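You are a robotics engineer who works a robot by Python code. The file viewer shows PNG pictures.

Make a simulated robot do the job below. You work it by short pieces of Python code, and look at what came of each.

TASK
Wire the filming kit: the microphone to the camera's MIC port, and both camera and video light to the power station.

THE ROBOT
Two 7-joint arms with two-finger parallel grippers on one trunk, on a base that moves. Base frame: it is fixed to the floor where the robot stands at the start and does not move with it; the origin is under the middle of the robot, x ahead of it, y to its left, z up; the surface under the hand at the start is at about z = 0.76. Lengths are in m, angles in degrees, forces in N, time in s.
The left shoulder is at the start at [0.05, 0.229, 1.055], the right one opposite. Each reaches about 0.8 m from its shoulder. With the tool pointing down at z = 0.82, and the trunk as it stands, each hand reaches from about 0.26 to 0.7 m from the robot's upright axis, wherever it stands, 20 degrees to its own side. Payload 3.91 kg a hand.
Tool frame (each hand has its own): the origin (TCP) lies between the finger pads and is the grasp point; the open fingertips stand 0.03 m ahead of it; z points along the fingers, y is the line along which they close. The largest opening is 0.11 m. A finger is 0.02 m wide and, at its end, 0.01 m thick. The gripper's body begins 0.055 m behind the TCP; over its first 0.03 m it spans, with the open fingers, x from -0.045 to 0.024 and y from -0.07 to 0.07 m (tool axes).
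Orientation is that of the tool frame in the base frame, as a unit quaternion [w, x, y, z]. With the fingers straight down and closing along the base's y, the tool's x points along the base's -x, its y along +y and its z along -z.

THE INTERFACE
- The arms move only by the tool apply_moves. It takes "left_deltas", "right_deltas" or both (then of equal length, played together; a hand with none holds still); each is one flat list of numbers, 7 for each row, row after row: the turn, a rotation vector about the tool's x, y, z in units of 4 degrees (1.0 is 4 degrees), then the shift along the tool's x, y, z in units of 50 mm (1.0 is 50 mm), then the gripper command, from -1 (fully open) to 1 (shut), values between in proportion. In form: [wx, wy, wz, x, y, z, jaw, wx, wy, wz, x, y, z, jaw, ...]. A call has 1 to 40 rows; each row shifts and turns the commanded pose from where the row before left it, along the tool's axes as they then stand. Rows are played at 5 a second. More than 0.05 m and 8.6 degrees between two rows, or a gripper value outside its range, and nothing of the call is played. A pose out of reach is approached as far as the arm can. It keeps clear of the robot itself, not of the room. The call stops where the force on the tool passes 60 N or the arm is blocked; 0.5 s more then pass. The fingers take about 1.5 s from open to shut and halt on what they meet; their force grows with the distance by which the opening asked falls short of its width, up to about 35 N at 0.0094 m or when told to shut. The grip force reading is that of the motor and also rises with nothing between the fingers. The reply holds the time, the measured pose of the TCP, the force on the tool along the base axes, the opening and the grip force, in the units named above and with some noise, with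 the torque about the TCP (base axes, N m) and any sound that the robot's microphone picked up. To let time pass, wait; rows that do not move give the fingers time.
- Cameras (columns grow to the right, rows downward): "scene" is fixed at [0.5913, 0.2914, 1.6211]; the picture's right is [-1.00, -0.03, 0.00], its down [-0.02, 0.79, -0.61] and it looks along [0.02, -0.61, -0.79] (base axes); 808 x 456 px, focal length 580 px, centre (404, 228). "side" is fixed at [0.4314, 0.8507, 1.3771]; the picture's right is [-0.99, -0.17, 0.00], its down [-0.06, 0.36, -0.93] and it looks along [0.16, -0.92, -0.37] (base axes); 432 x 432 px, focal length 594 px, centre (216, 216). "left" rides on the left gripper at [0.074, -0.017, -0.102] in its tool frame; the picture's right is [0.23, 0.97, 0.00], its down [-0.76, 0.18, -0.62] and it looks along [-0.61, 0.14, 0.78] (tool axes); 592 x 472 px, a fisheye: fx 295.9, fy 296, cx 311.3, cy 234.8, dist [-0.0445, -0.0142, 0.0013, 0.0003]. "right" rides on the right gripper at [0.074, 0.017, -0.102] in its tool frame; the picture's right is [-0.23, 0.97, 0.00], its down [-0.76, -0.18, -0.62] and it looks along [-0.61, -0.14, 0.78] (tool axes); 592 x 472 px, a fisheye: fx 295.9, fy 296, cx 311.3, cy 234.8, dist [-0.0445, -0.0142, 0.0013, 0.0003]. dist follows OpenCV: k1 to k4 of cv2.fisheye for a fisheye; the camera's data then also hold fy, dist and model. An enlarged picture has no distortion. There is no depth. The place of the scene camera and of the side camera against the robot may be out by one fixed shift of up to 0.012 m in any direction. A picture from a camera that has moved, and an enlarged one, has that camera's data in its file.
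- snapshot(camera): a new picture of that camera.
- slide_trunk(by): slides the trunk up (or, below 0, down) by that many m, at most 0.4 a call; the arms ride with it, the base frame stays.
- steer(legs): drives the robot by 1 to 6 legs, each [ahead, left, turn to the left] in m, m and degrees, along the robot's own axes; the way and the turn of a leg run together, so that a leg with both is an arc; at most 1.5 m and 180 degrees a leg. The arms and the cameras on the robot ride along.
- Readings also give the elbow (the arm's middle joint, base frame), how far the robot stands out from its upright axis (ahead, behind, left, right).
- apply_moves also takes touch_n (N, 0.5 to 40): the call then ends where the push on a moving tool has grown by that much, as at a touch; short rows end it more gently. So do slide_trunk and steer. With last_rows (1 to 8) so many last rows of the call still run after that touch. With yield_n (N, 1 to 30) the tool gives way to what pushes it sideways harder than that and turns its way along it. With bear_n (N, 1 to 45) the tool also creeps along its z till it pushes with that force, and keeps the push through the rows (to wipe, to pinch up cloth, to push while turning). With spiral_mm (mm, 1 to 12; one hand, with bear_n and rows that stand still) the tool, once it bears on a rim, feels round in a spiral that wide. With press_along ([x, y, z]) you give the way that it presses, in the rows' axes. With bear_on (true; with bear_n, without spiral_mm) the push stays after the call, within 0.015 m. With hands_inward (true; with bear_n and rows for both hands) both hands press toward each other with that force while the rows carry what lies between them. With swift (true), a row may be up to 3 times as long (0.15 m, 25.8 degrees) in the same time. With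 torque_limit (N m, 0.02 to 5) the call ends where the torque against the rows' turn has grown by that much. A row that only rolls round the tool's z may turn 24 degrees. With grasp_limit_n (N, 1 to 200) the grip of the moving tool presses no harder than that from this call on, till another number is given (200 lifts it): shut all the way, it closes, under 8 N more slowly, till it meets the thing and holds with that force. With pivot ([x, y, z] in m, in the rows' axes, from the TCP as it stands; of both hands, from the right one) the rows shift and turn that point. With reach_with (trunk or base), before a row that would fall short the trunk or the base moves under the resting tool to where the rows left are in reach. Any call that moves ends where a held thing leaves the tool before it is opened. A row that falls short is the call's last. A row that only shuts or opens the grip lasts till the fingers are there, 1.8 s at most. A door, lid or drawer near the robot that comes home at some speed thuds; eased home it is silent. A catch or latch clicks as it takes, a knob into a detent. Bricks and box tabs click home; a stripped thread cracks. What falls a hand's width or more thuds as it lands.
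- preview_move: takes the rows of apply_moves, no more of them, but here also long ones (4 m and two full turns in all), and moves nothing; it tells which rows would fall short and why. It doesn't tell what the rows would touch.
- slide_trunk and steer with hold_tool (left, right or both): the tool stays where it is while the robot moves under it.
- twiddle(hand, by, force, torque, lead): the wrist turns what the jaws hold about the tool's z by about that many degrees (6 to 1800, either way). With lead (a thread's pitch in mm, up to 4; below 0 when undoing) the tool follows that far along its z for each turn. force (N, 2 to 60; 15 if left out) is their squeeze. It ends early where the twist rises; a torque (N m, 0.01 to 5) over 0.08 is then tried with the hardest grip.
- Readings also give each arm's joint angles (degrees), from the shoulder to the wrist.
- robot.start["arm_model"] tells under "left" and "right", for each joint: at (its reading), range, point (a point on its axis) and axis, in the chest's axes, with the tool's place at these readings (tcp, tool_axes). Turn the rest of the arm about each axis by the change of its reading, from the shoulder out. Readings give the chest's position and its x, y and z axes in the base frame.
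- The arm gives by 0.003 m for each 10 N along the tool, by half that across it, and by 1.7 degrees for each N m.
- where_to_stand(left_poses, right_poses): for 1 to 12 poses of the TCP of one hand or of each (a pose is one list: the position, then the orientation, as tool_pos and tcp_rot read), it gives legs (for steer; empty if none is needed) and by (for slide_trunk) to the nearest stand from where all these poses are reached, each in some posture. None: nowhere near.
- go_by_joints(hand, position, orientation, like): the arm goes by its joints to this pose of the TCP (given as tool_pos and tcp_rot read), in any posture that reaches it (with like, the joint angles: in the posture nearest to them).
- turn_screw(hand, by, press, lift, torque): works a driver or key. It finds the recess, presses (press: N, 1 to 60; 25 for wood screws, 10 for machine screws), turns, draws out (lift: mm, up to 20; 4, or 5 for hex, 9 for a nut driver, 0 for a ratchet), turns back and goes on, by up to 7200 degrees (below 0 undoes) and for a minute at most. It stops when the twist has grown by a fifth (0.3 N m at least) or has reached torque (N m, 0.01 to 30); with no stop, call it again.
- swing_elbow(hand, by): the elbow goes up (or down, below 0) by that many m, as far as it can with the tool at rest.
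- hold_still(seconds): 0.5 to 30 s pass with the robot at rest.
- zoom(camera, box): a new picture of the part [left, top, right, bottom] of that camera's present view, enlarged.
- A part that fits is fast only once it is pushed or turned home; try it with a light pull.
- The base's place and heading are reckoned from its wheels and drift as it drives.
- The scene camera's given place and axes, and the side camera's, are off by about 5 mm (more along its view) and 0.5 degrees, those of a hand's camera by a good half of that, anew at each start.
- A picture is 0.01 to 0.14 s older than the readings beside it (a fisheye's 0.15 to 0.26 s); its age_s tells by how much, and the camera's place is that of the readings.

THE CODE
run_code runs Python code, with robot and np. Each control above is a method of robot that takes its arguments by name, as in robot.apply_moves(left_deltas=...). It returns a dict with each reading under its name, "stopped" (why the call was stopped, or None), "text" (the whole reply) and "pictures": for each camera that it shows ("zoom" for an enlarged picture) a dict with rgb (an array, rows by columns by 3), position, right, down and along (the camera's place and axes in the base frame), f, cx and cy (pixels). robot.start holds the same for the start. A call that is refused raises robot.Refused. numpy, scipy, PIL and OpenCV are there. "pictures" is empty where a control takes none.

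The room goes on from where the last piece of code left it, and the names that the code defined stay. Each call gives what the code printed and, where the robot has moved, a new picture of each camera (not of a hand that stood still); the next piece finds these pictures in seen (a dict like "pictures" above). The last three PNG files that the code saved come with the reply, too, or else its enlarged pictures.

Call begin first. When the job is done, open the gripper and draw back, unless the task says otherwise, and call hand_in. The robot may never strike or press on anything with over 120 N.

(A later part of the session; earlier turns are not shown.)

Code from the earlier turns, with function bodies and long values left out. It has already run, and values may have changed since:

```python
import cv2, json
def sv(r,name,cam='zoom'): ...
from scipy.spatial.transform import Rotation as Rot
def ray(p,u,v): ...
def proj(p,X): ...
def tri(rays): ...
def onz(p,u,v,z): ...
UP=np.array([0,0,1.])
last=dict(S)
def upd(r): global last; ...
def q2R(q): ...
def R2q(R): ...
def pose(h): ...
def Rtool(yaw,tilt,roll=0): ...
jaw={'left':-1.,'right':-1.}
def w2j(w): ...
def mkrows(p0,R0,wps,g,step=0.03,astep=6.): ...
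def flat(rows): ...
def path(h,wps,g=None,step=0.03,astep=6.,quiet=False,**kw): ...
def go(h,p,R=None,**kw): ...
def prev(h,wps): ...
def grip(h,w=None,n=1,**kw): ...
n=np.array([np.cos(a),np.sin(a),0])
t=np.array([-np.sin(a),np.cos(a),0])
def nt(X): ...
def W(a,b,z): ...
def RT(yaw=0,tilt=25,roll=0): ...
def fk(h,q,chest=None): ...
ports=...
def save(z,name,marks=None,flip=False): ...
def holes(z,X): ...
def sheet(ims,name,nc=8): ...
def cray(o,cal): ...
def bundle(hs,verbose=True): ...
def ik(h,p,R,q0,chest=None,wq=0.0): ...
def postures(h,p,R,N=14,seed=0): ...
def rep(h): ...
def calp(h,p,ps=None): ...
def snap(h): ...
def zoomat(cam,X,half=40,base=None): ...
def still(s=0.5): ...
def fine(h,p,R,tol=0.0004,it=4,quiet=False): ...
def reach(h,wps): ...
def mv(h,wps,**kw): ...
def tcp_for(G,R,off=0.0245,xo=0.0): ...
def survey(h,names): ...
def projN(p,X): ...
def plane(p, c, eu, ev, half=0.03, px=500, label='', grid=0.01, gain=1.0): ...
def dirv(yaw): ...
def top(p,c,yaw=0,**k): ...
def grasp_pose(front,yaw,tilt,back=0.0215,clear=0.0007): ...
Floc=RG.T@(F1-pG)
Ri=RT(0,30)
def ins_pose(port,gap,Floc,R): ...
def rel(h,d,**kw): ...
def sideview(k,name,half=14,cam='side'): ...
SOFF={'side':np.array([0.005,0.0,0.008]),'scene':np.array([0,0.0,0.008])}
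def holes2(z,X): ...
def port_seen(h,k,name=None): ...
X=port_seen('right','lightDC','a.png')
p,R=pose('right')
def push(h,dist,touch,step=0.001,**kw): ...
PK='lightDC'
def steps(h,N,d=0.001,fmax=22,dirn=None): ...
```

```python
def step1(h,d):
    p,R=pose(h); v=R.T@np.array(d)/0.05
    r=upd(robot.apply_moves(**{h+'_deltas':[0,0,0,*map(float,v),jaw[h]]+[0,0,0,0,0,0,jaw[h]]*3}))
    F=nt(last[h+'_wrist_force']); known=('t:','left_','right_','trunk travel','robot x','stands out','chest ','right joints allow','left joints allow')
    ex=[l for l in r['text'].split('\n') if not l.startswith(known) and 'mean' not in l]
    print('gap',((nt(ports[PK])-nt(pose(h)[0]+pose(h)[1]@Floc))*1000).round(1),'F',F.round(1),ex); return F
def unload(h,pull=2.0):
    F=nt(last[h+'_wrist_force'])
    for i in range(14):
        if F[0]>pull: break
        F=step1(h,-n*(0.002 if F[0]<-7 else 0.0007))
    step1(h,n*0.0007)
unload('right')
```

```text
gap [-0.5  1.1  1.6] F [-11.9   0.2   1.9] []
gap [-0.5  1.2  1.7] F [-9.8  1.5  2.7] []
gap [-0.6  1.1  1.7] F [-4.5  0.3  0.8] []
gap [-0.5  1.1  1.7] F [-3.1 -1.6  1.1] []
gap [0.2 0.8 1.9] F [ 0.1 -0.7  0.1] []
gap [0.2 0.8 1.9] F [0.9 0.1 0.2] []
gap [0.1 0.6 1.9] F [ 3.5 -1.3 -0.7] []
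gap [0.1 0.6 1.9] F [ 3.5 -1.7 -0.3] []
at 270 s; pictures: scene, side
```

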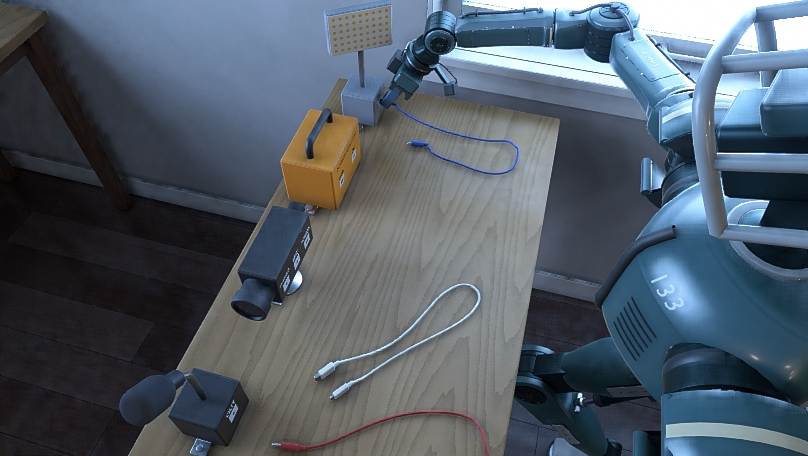

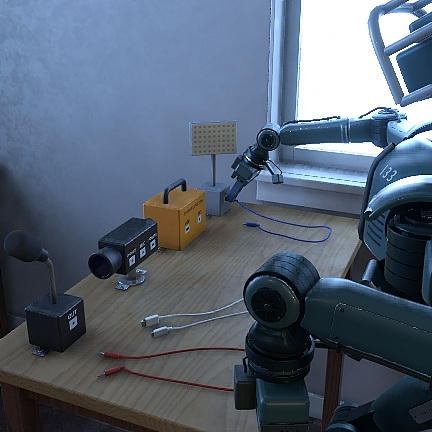

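```python
step1('right',n*0.001)
grip('right',0.026,n=3)
p,R=pose('right')
r=go('right',p-R[:,2]*0.05,R,step=0.008)
zs=sideview('lightDC','b.png')
r=mv('right',[(W(0.72,-0.47,0.88),RT(0,20)),(W(0.735,-0.445,0.85),RT(0,5))],g=w2j(0.07)); still()
c2=W(0.715,-0.445,0.766)
z2=zoomat('right',c2,60); sheet([top(z2,c2)],'a.png',1)
```

```text
gap [0.2 0.8 2. ] F [-0.2 -0.6  1.5] []
right t 272.2 nt [ 0.7863 -0.5165  0.8277] F [-0.4 -0.6 -0.5] T [0.04, 0.05, -0.03] w 0.0257 gf 0.1 q [85.9, 66.4, -94.8, 73.0, 86.4, -51.6, 8.8] elb [ 0.394 -0.532  1.038] stop None
right t 274.1 nt [ 0.7614 -0.5161  0.8714] F [-0.2 -0.4  0.6] T [-0.02, 0.01, 0.0] w 0.0257 gf 0.1 q [89.9, 71.9, -92.5, 81.0, 84.8, -57.9, 11.2] elb [ 0.367 -0.544  1.049] stop None
   err mm [0.0734 0.1642 0.3641] deg 0.0
right t 275.8 nt [ 0.7361 -0.4455  0.8497] F [0.8 1.4 0.3] T [0.05, 0.04, 0.0] w 0.07 gf 0.1 q [91.9, 59.3, -95.3, 75.8, 90.7, -82.0, 17.0] elb [ 0.426 -0.511  1.057] stop None
   err mm [ 0.9637 -0.7232 -0.3   ] deg 0.37
at 276 s; pictures: scene, right, side, b.png, a.png
```

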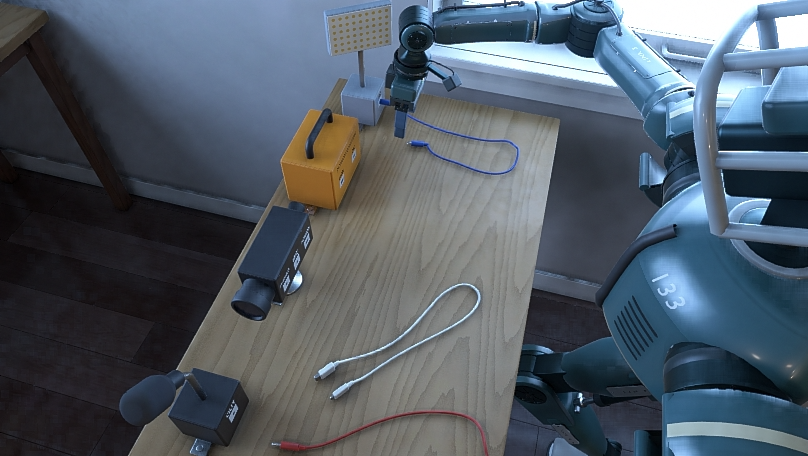

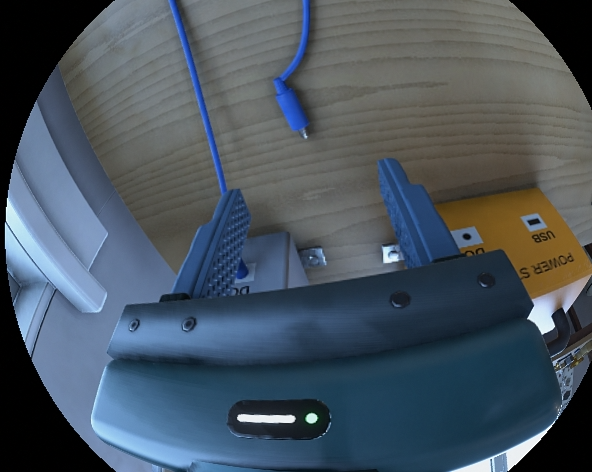

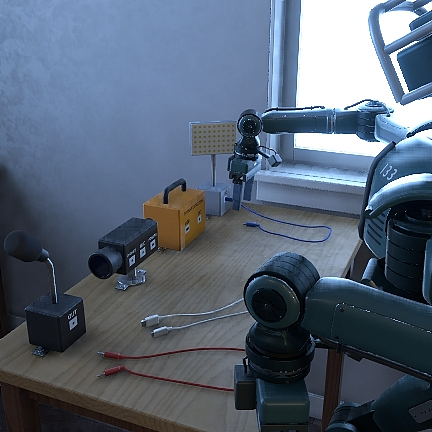

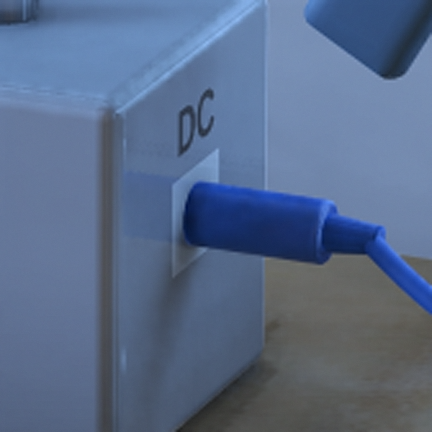

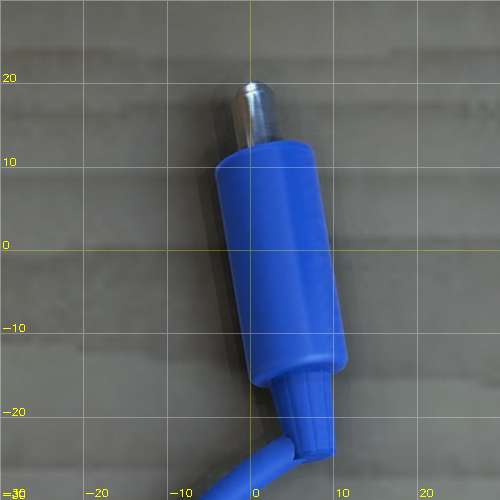

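```python
def pick(h,F,yaw,tilt,back=0.0215,opening=0.028,w=0.012,clear=0.0007):
    global Floc
    pg,Rg=grasp_pose(F,yaw,tilt,back,clear)
    mv(h,[(pg+UP*0.04,Rg)],g=w2j(opening),quiet=True)
    go(h,pg+UP*0.016,Rg,step=0.008,quiet=True); still(); go(h,pg+UP*0.016,Rg,quiet=True); still()
    go(h,pg+UP*0.003,Rg,step=0.003,quiet=True,touch_n=4); still(); rep(h)
    go(h,pg,Rg,step=0.001,touch_n=4,quiet=True); still(); P=[pose(h)[0]]; rep(h)
    jaw[h]=w2j(w+0.004); upd(robot.apply_moves(**{h+'_deltas':[0,0,0,0,0,0,jaw[h]]*2}))
    jaw[h]=1.; upd(robot.apply_moves(**{h+'_deltas':[0,0,0,0,0,0,1.]*3},grasp_limit_n=200)); still(); rep(h)
    P+=[pose(h)[0],pg]; RG=pose(h)[1]; Floc=RG.T@(F-np.mean(P,0)); print('Floc',Floc*1000); Floc[1]=0
    rel(h,UP*0.03,step=0.008,quiet=True); still()
    p,R=pose(h); zh=zoomat(h,p+R@Floc-dirv(yaw)*0.01,40); save(zh,'a.png',[p+R@Floc])
F2=W(0.7258,-0.4467,0.766)
pick('right',F2,9,30)
PK='DC'; Ri=RT(0,30)
r=mv('right',[(ins_pose(ports[PK],0.06,Floc,Ri)-t*0.05,Ri),(ins_pose(ports[PK],0.034,Floc,Ri)+t*0.007,Ri)],step=0.01,astep=2)
X=port_seen('right',PK,'b.png')
p,R=pose('right'); print('rot err',np.degrees(Rot.from_matrix(Ri@R.T).as_rotvec()))
rel('right',X-n*0.0135-(p+R@Floc)+UP*0.0005,step=0.004); still()
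zs=sideview(PK,'c.png')
```

```text
right t 282.4 nt [ 0.7002 -0.4491  0.7957] F [ 0.1 -0.1 -0.1] T [-0.04, 0.03, -0.01] w 0.0273 gf 0.0 q [80.5, 79.0, -95.7, 100.6, 76.0, -46.7, 18.1] elb [ 0.332 -0.56   1.036] stop None
right t 284.2 nt [ 0.6991 -0.4529  0.7915] F [-0.1  0.1  0.6] T [-0.01, 0.01, -0.03] w 0.0274 gf 0.1 q [79.8, 79.1, -95.8, 99.9, 76.4, -45.8, 17.9] elb [ 0.332 -0.56   1.032] stop None
right t 286.4 nt [ 0.6986 -0.4528  0.7915] F [ 0.6 -0.2 -0.1] T [-0.02, 0.02, 0.02] w 0.0102 gf 34.5 q [79.8, 79.2, -95.8, 100.0, 76.4, -45.8, 17.9] elb [ 0.331 -0.559  1.037] stop None
Floc [-11.154    1.2154  35.9814]
right t 291.5 nt [ 0.7533 -0.3322  0.8306] F [ 0.2 -0.9 -1.4] T [0.02, -0.01, -0.03] w 0.0102 gf 35.0 q [87.3, 60.2, -96.1, 101.2, 64.7, -60.6, 49.0] elb [ 0.423 -0.514  1.04 ] stop None
   err mm [ 0.0101  1.5356 -0.35  ] deg 0.16
blob mm 6.249229222299194 5.796386525031136
DC seen-minus-map mm [ 0.      0.3122 -0.8005]
rot err [-0.1317 -0.0915 -0.0345]
right t 293.4 nt [ 0.7757 -0.342   0.8315] F [ 0.4 -0.6 -0.5] T [0.01, 0.01, 0.0] w 0.0102 gf 35.4 q [86.9, 57.9, -95.4, 95.1, 67.0, -59.4, 44.7] elb [ 0.435 -0.509  1.038] stop None
   err mm [ 1.0602 -1.9046  0.7925] deg 0.0
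at 294 s; pictures: scene, right, side, a.png, b.png, c.png
```

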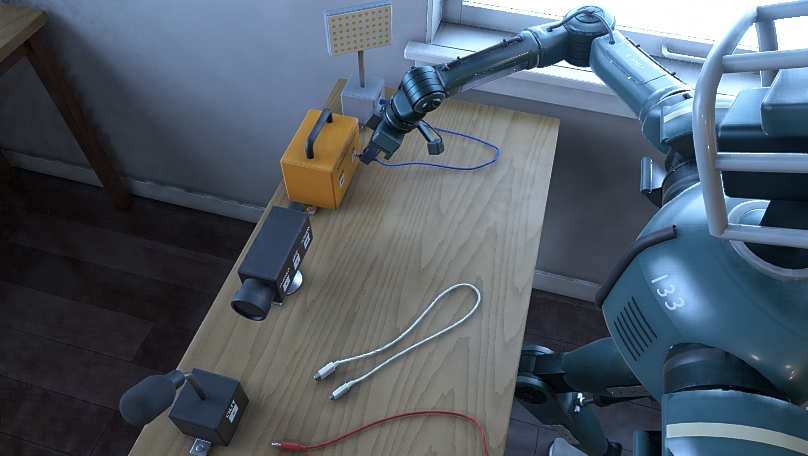

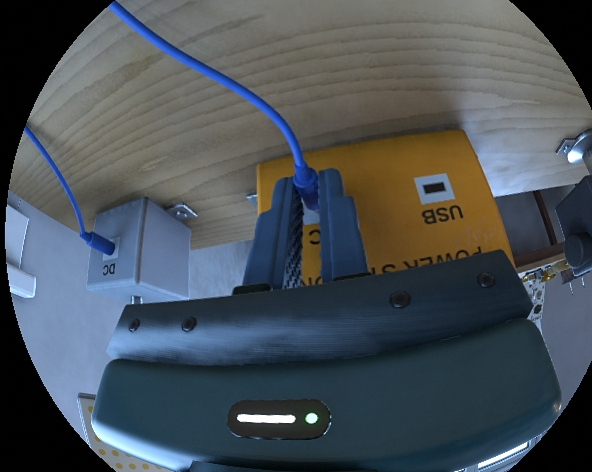

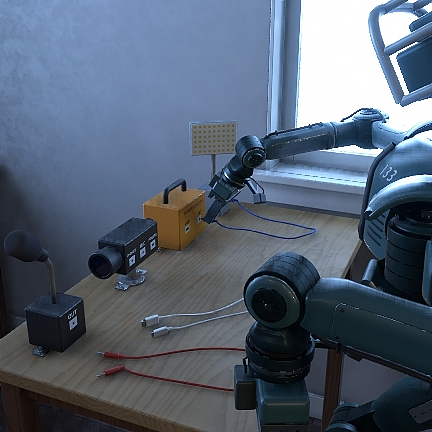

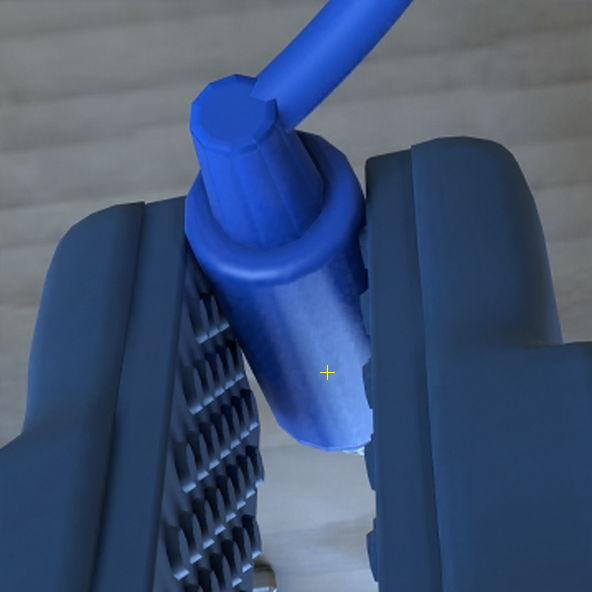

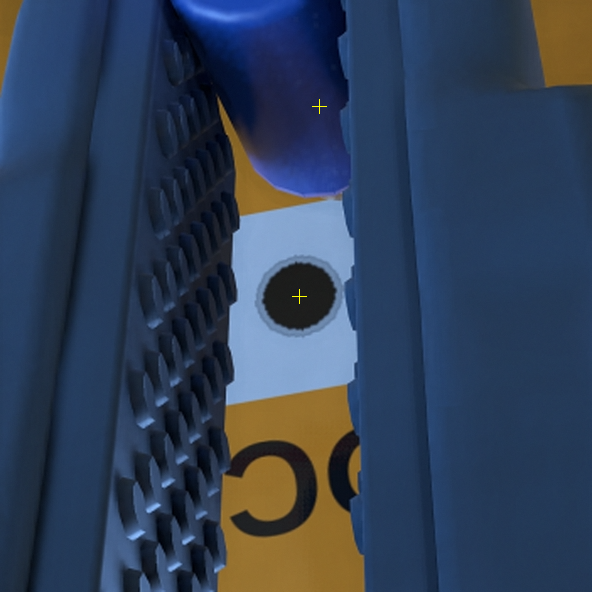

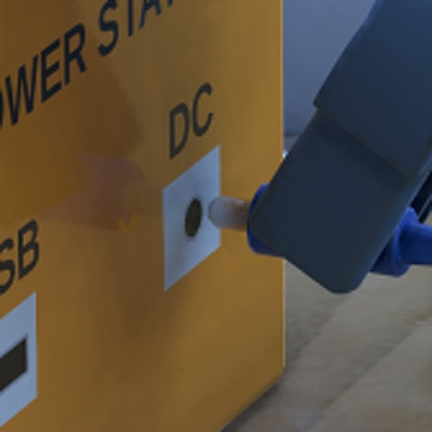

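```python
def guide(k,name,cams=('side','scene'),rad=0.00275):
    ims=[]
    for cam in cams:
        zs=zoomat(cam,ports[k]+SOFF[cam]-n*0.008,16 if cam=='side' else 18)
        if (k,cam) not in HOFF:
            g=cv2.GaussianBlur(zs['rgb'][:,:,2].astype(np.float32),(0,0),2); print('need hole pixel for',k,cam); save(zs,f'{cam}.png'); GZ[cam]=zs; continue
        X=HOFF[(k,cam)]
        im=plane(zs,X-n*0.01,-n,UP,half=0.016,px=560,grid=0.002,gain=1.5,label=cam)
        for s in (-1,1):
            y=int(280+s*rad/0.016*280); cv2.line(im,(0,y),(560,y),(0,255,0),1)
        ims.append(im)
    if ims: sheet(ims,name,len(ims))
HOFF={};GZ={}
def sethole(k,cam,uv):
    o,d=ray(GZ[cam],*uv); HOFF[(k,cam)]=o+d*((ports[k]@t-o@t)/(d@t)); print(nt(HOFF[(k,cam)]-ports[k])*1000)
GZ['side']=zs; sethole('DC','side',(193.5,218))
rel('right',-UP*0.0015,quiet=True); still()
guide('DC','a.png')
```

```text
[-0.2706 -0.      8.7836]
need hole pixel for DC scene
at 295 s; pictures: scene, side, scene.png, a.png
```

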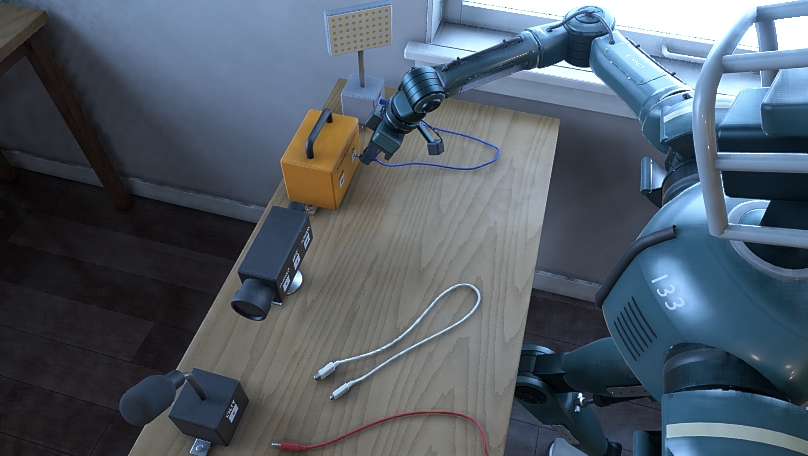

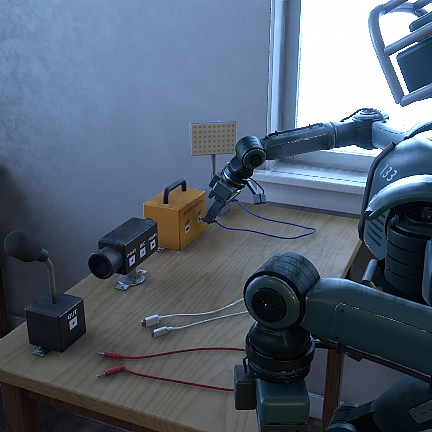

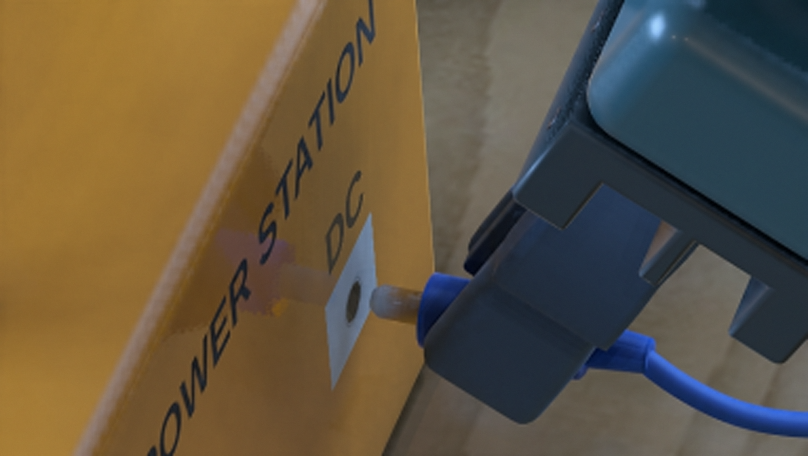

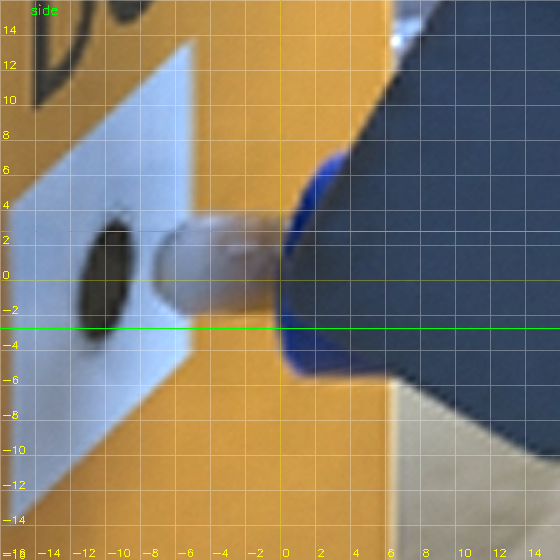

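```python
sethole('DC','scene',(353.5,302))
rel('right',-UP*0.0008,quiet=True); still()
guide('DC','a.png')
def insert(h,N=24,fmax=17):
    snapd=False
    for i in range(N):
        F=step1(h,n*0.001)
        if 'snap' in last['text'] or 'click' in last['text']: snapd=True
        if np.linalg.norm(F)>(fmax if snapd else fmax) or last['stopped']: break
    return snapd
print(insert('right'))
zs=sideview(PK,'b.png')
```

```text
[ 3.1687  0.     -8.7149]
gap [12.2  2.6  0.7] F [-0.2  0.5 -0.5] []
gap [9.7 2.5 1.7] F [0.1 0.6 0.4] []
gap [8.8 1.8 0.9] F [-0.7  1.2 -0.1] []
gap [9.5 0.6 1.3] F [-1.1  0.9  1.1] []
gap [9.  0.5 1.3] F [-0.8  1.7  0. ] []
gap [8.3 0.5 1.2] F [-2.1  1.1  1. ] []
gap [8.2 0.7 1.1] F [-4.4  0.9  0.6] []
gap [7.7 0.8 1.1] F [-5.   2.2  1.6] []
gap [7.7 0.8 1. ] F [-5.7  3.1  1.2] []
gap [6.9 0.3 1.1] F [-8.5  1.9  1.4] []
gap [4.8 1.2 0.5] F [-8.9  1.7  1.1] []
gap [4.5 1.2 0.5] F [-10.3   2.6   2.4] []
gap [4.3 1.1 0.5] F [-10.4   3.7   1.4] []
gap [4.8 1.  1.1] F [-11.9   2.8   2.5] []
gap [1.2 0.7 1.7] F [-8.4  2.8  2.6] ['heard: snap']
gap [1.3 1.9 0.8] F [-9.2  2.9  1.5] []
gap [1.1 1.9 0.8] F [-13.3   3.    3.8] []
gap [1.1 2.  0.8] F [-13.8   2.2   4.2] []
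gap [1.1 1.9 0.7] F [-14.8   3.4   2.7] []
gap [1.1 1.9 0.8] F [-18.2   3.3   2.9] []
True
at 314 s; pictures: scene, right, side, a.png, b.png
```

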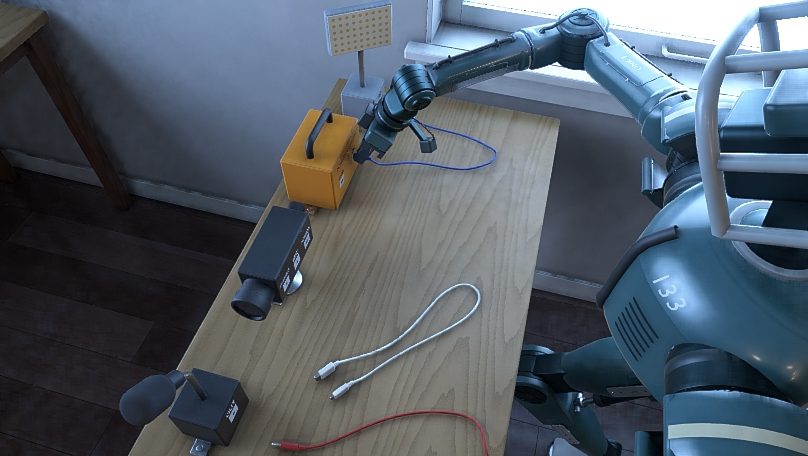

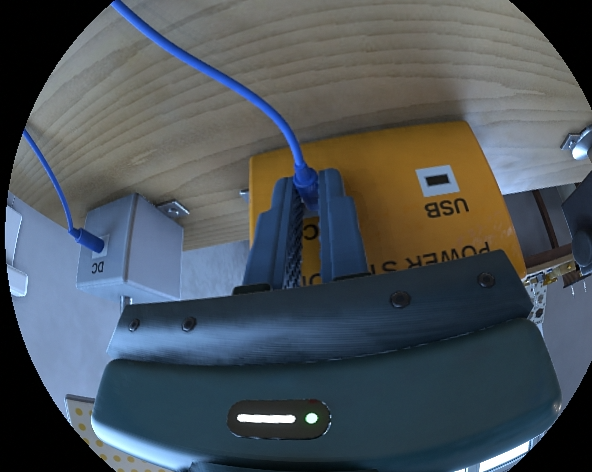

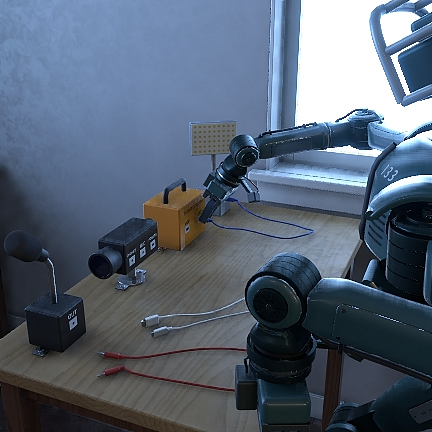

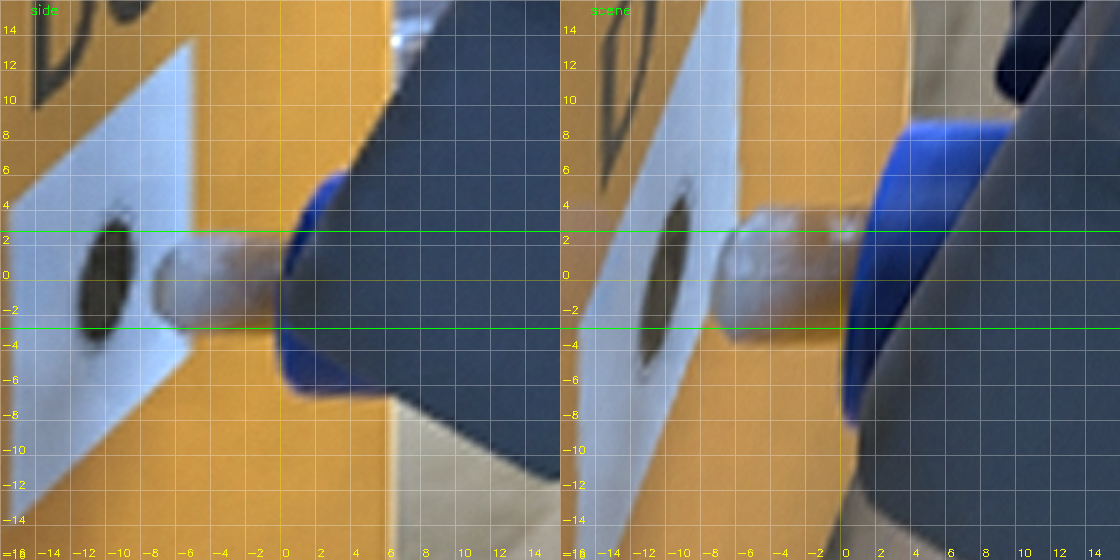

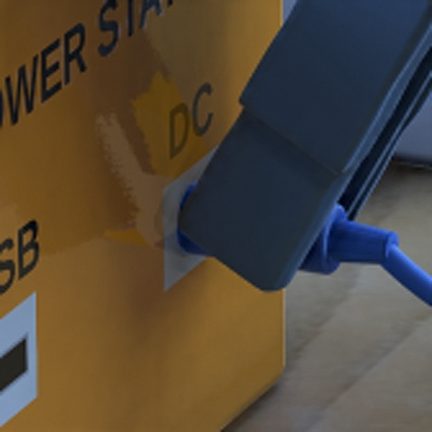

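```python
def unload(h,pull=1.8):
    F=nt(last[h+'_wrist_force'])
    for i in range(14):
        if F[0]>pull: break
        F=step1(h,-n*(0.002 if F[0]<-7 else 0.0007)+t*np.clip(F[1]*0.0001,-0.0003,0.0003)*(abs(F[1])>1.5))
    step1(h,n*0.0012)
def release(h,w=0.026,back=0.05):
    grip(h,w,n=3); p,R=pose(h); go(h,p-R[:,2]*back,R,step=0.008)
unload('right'); release('right')
zs=sideview(PK,'b.png')
r=mv('right',[(W(0.62,-0.33,1.0),RT(0,20))])
r=mv('left',[(W(0.45,0.35,0.98),RT(25,5)),(W(0.70,0.14,0.92),RT(40,5)),(W(0.725,0.145,0.85),RT(45,3))],g=w2j(0.09)); still()
cA=W(0.715,0.10,0.768); cC=W(0.68,0.135,0.766)
z1=zoomat('left',(cA+cC)/2,85); save(z1,'c.png'); sheet([top(z1,cA,45),top(z1,cC,45)],'a.png',2)
```

```text
gap [1.1 1.9 0.8] F [-15.2   2.5   2. ] []
gap [1.1 1.9 0.8] F [-10.5   2.    2. ] []
gap [1.1 1.8 0.8] F [-5.3  1.7 -0.1] []
gap [1.  1.8 0.8] F [-2.5  0.1  1.1] []
gap [1.  1.8 0.8] F [-2.6  0.2  0.7] []
gap [1.1 1.8 0.9] F [-0.7  0.1  1.4] []
gap [1.  1.8 0.7] F [ 2.6  1.1 -0.1] []
gap [1.1 1.8 0.9] F [0.2 1.  1.2] []
right t 322.1 nt [ 0.7865 -0.3427  0.8301] F [-0.  -0.4 -0.1] T [-0.02, 0.01, -0.01] w 0.0257 gf 0.0 q [86.2, 56.0, -94.6, 91.8, 67.4, -59.0, 43.4] elb [ 0.442 -0.503  1.037] stop None
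right t 324.0 nt [ 0.7622 -0.3417  0.8722] F [-0.9 -1.   0.3] T [0.03, -0.01, -0.02] w 0.0257 gf 0.1 q [91.1, 60.4, -93.9, 99.2, 69.7, -64.4, 44.3] elb [ 0.42  -0.516  1.052] stop None
   err mm [ 0.9048  0.8667 -1.2041] deg 0.0
right t 326.3 nt [ 0.6197 -0.331   1.0023] F [ 0.2 -0.8  0.3] T [-0.03, 0.0, 0.05] w 0.0257 gf 0.1 q [110.2, 71.1, -86.8, 120.1, 91.6, -93.0, 49.3] elb [ 0.367 -0.544  1.092] stop None
   err mm [-0.4872 -0.9349  2.3   ] deg 0.15
left t 330.8 nt [0.7229 0.1453 0.8518] F [-0.2 -0.6  0.8] T [0.0, -0.03, -0.02] w 0.0898 gf 0.1 q [82.0, 33.9, -80.9, 86.1, -100.1, 94.4, -84.3] elb [0.512 0.359 1.022] stop None
   err mm [-1.9597  0.8223  1.8   ] deg 0.23
at 331 s; pictures: scene, right, left, side, b.png, c.png, a.png
```

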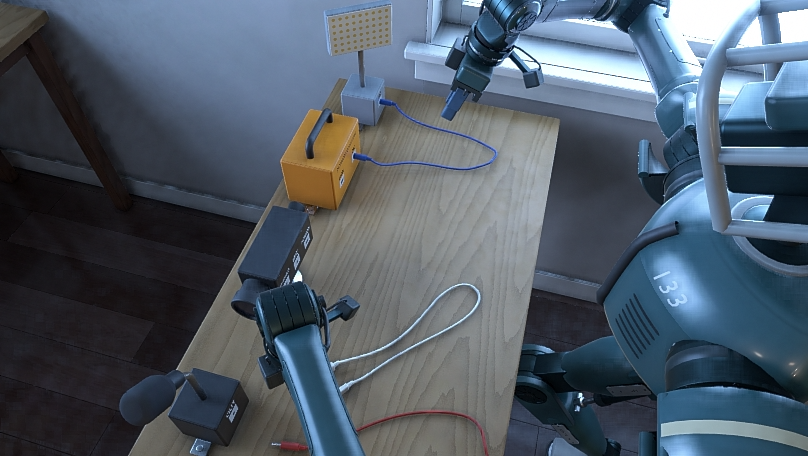

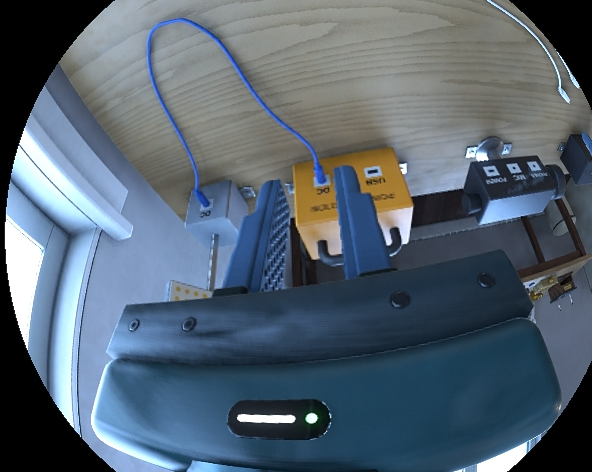

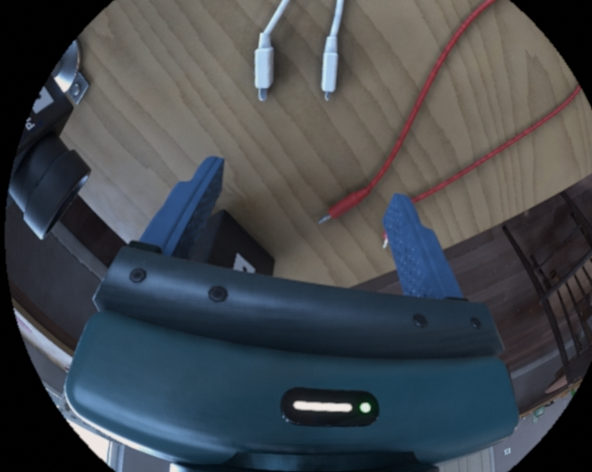

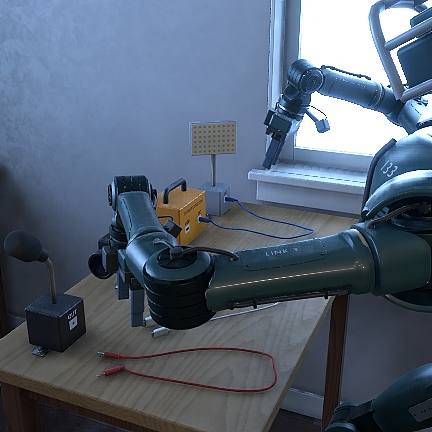

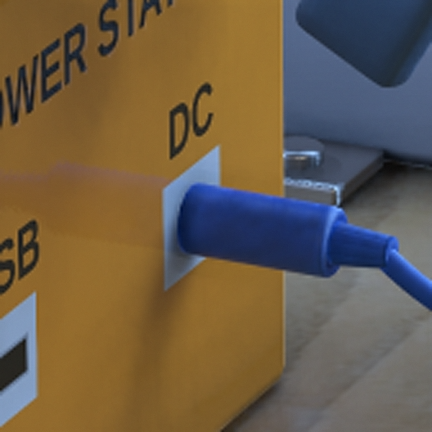

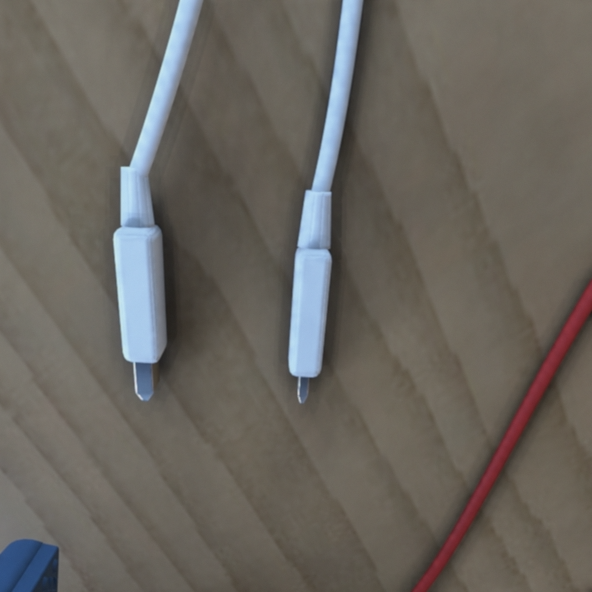

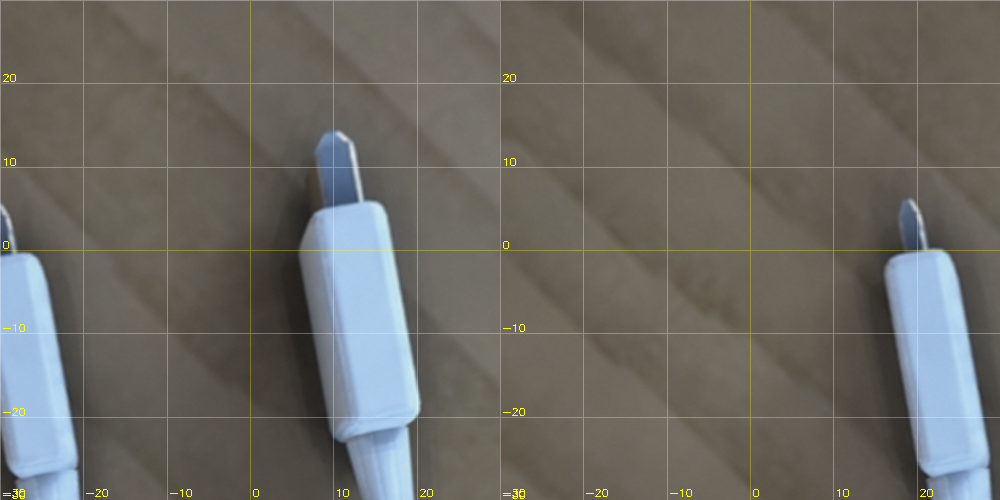

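```python
FA=cA+dirv(-45)*0.0110+dirv(45)*0.003; FC=cC+dirv(-45)*0.0198+dirv(45)*(-0.0015)
print(nt(FA),nt(FC))
PK='USB'
pick('left',FA,54.5,3,back=0.022,opening=0.024,w=0.0085,clear=0.006)
```

```text
[0.7249 0.0943 0.768 ] [0.6929 0.1199 0.766 ]
left t 337.4 nt [0.7183 0.0825 0.7973] F [-0.   0.2 -0.5] T [0.0, -0.01, 0.03] w 0.0242 gf 0.1 q [78.0, 24.9, -83.3, 82.5, -103.7, 91.0, -68.9] elb [0.529 0.314 0.992] stop None
left t 338.6 nt [0.7169 0.0839 0.7978] F [-0.3  0.7  0.3] T [-0.03, -0.01, -0.01] w 0.0242 gf 0.1 q [78.1, 24.9, -83.5, 82.7, -103.8, 91.4, -69.2] elb [0.533 0.315 0.993] stop None
left t 340.9 nt [0.7169 0.084  0.7978] F [-1.5 -0.1  0.6] T [0.0, 0.03, -0.01] w 0.0078 gf 34.7 q [78.1, 24.9, -83.5, 82.7, -103.8, 91.4, -69.2] elb [0.533 0.315 0.993] stop None
Floc [-11.6863  -0.4503  30.0245]
at 343 s; pictures: scene, left, side, a.png
```

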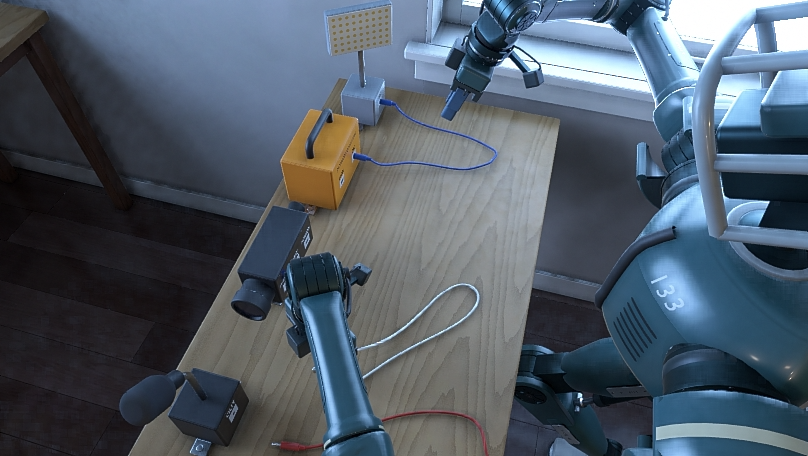

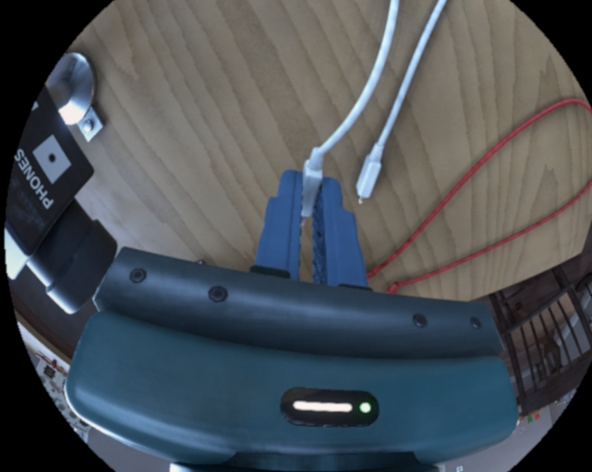

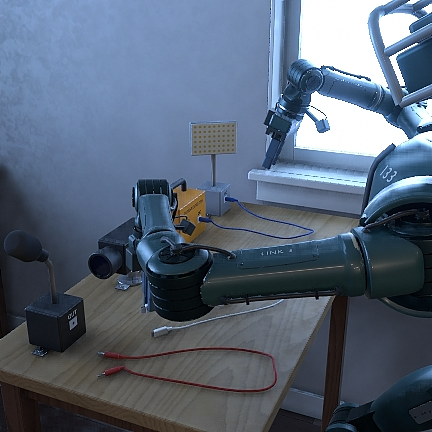

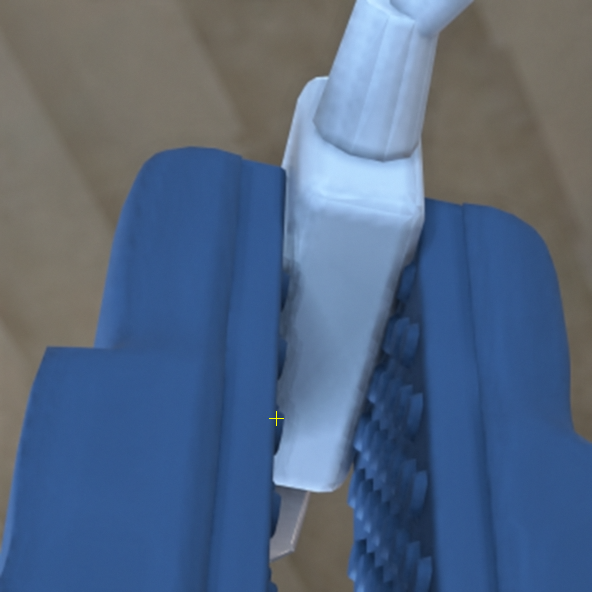

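```python
def at(F,R): return np.array(F)-R@Floc,R
Rr=RT(0,3,-52)
r=mv('left',[at(W(0.74,0.02,0.82),RT(30,3,-10)),at(W(0.735,-0.15,0.81),Rr)],step=0.01,astep=3); still()
r=go('left',*at(W(0.735,-0.15,0.785),Rr),step=0.005); still()
r=go('left',*at(W(0.735,-0.15,0.765),Rr),step=0.001,touch_n=2.5); still()
p,R=pose('left'); print(nt(p+R@Floc))
z=zoomat('left',p+R@Floc-n*0.01,50); save(z,'a.png')
z=zoomat('scene',p+R@Floc,45); save(z,'b.png')
```

```text
left t 348.4 nt [ 0.721  -0.1258  0.8298] F [ 0.7  0.2 -0.3] T [-0.02, 0.0, -0.02] w 0.0078 gf 35.4 q [63.0, 13.4, -67.2, 75.5, -89.0, 54.1, -132.4] elb [0.527 0.255 0.917] stop None
   err mm [-0.4651  1.1565  1.7169] deg 0.41
left t 350.4 nt [ 0.7215 -0.1269  0.8009] F [-0.4  0.2  0. ] T [-0.01, -0.05, 0.03] w 0.0078 gf 35.0 q [60.6, 12.6, -67.7, 73.0, -88.8, 52.7, -135.6] elb [0.515 0.253 0.906] stop None
   err mm [-0.2651  0.0565 -2.1831] deg 0.2
left t 354.2 nt [ 0.7218 -0.1259  0.791 ] F [ 0.2 -0.   0.7] T [-0.05, 0.0, -0.04] w 0.0078 gf 35.1 q [59.6, 12.4, -67.9, 72.0, -88.7, 52.0, -137.2] elb [0.515 0.251 0.901] stop stopped in row 14 (left hand): the force on the tool changed by as much as was asked; the commanded pose now lies on the row's line, as far along as the tool got
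   >> stopped in row 14 (left hand): the force on the tool changed by as much as was asked; the commanded pose now lies on the row's line, as far along as the tool got
   err mm [0.2349 0.9565 7.9169] deg 0.2
[ 0.735  -0.149   0.7729]
at 355 s; pictures: scene, left, side, a.png, b.png
```

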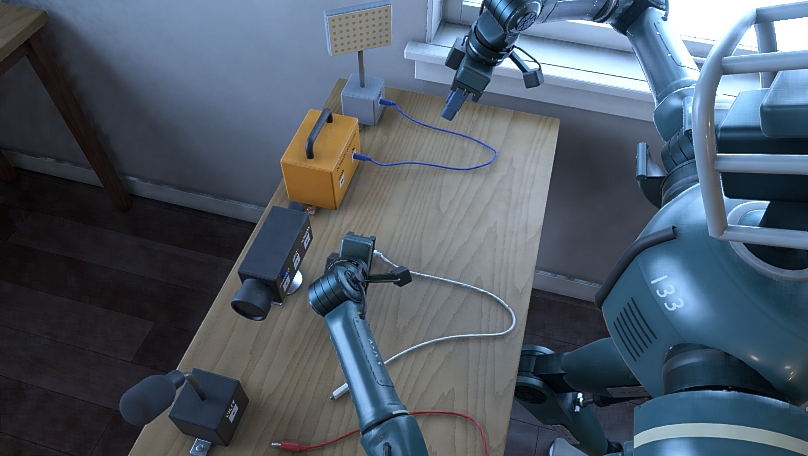

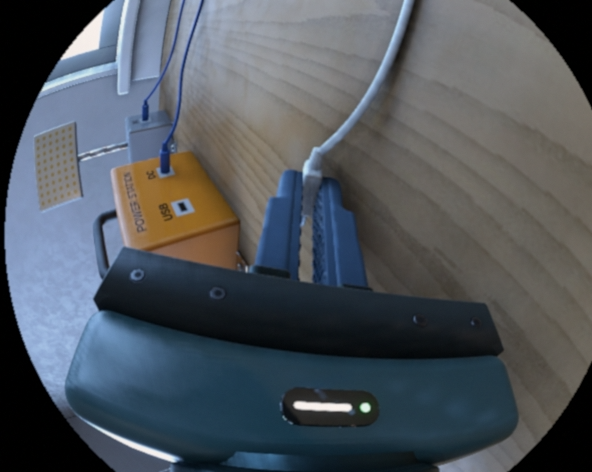

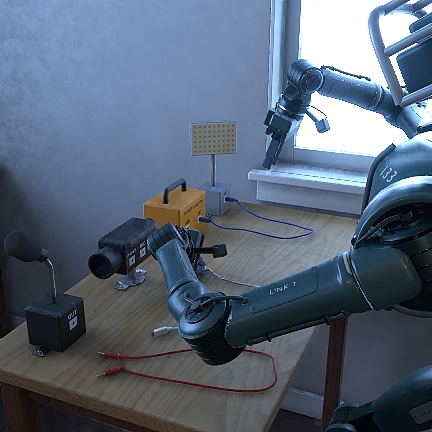

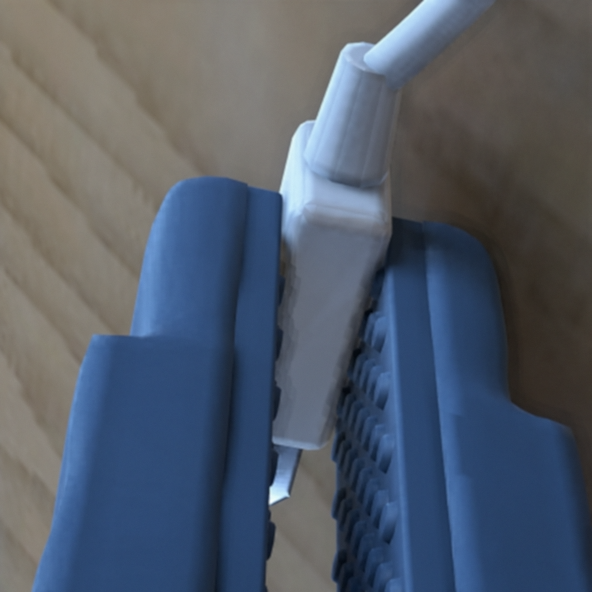

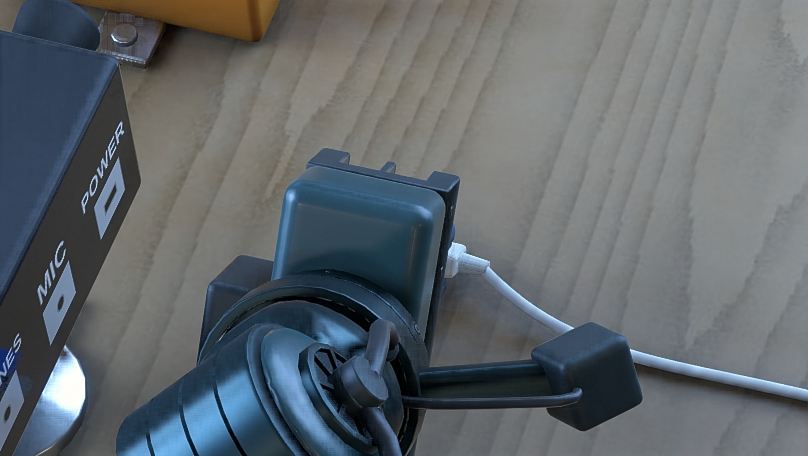

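```python
rel('left',UP*0.0035,quiet=True,step=0.002)
grip('left',0.0150,n=4)
z=zoomat('left',p+R@Floc-n*0.01,50); save(z,'a.png')
rel('left',t*0.022+UP*0.001,step=0.002); still()
z=zoomat('left',p+R@Floc-n*0.01,50); save(z,'b.png')
rel('left',t*0.03+UP*0.06,step=0.01); still()
z=zoomat('side',p+R@Floc,25); save(z,'c.png')
```

```text
left t 356.7 nt [ 0.722  -0.1268  0.794 ] F [-0.1  0.5 -0.1] T [-0.02, 0.0, 0.03] w 0.0144 gf 0.0 q [60.0, 12.5, -67.8, 72.4, -88.8, 52.3, -136.6] elb [0.517 0.25  0.9  ] stop None
left t 359.4 nt [ 0.7227 -0.1064  0.7944] F [-0.   0.6 -0.5] T [-0.01, -0.01, 0.0] w 0.0144 gf 0.0 q [59.4, 15.8, -67.0, 74.7, -87.6, 53.1, -137.6] elb [0.513 0.269 0.903] stop None
   err mm [ 0.3523 -1.665  -0.6   ] deg 0.2
left t 361.7 nt [ 0.7241 -0.0746  0.8555] F [ 0.1 -0.5  0.3] T [0.0, -0.01, 0.03] w 0.0144 gf 0.2 q [63.9, 21.3, -64.3, 81.5, -85.1, 58.2, -132.9] elb [0.517 0.3   0.927] stop None
   err mm [1.544 1.366 1.2  ] deg 0.0
at 362 s; pictures: scene, left, side, a.png, b.png, c.png
```

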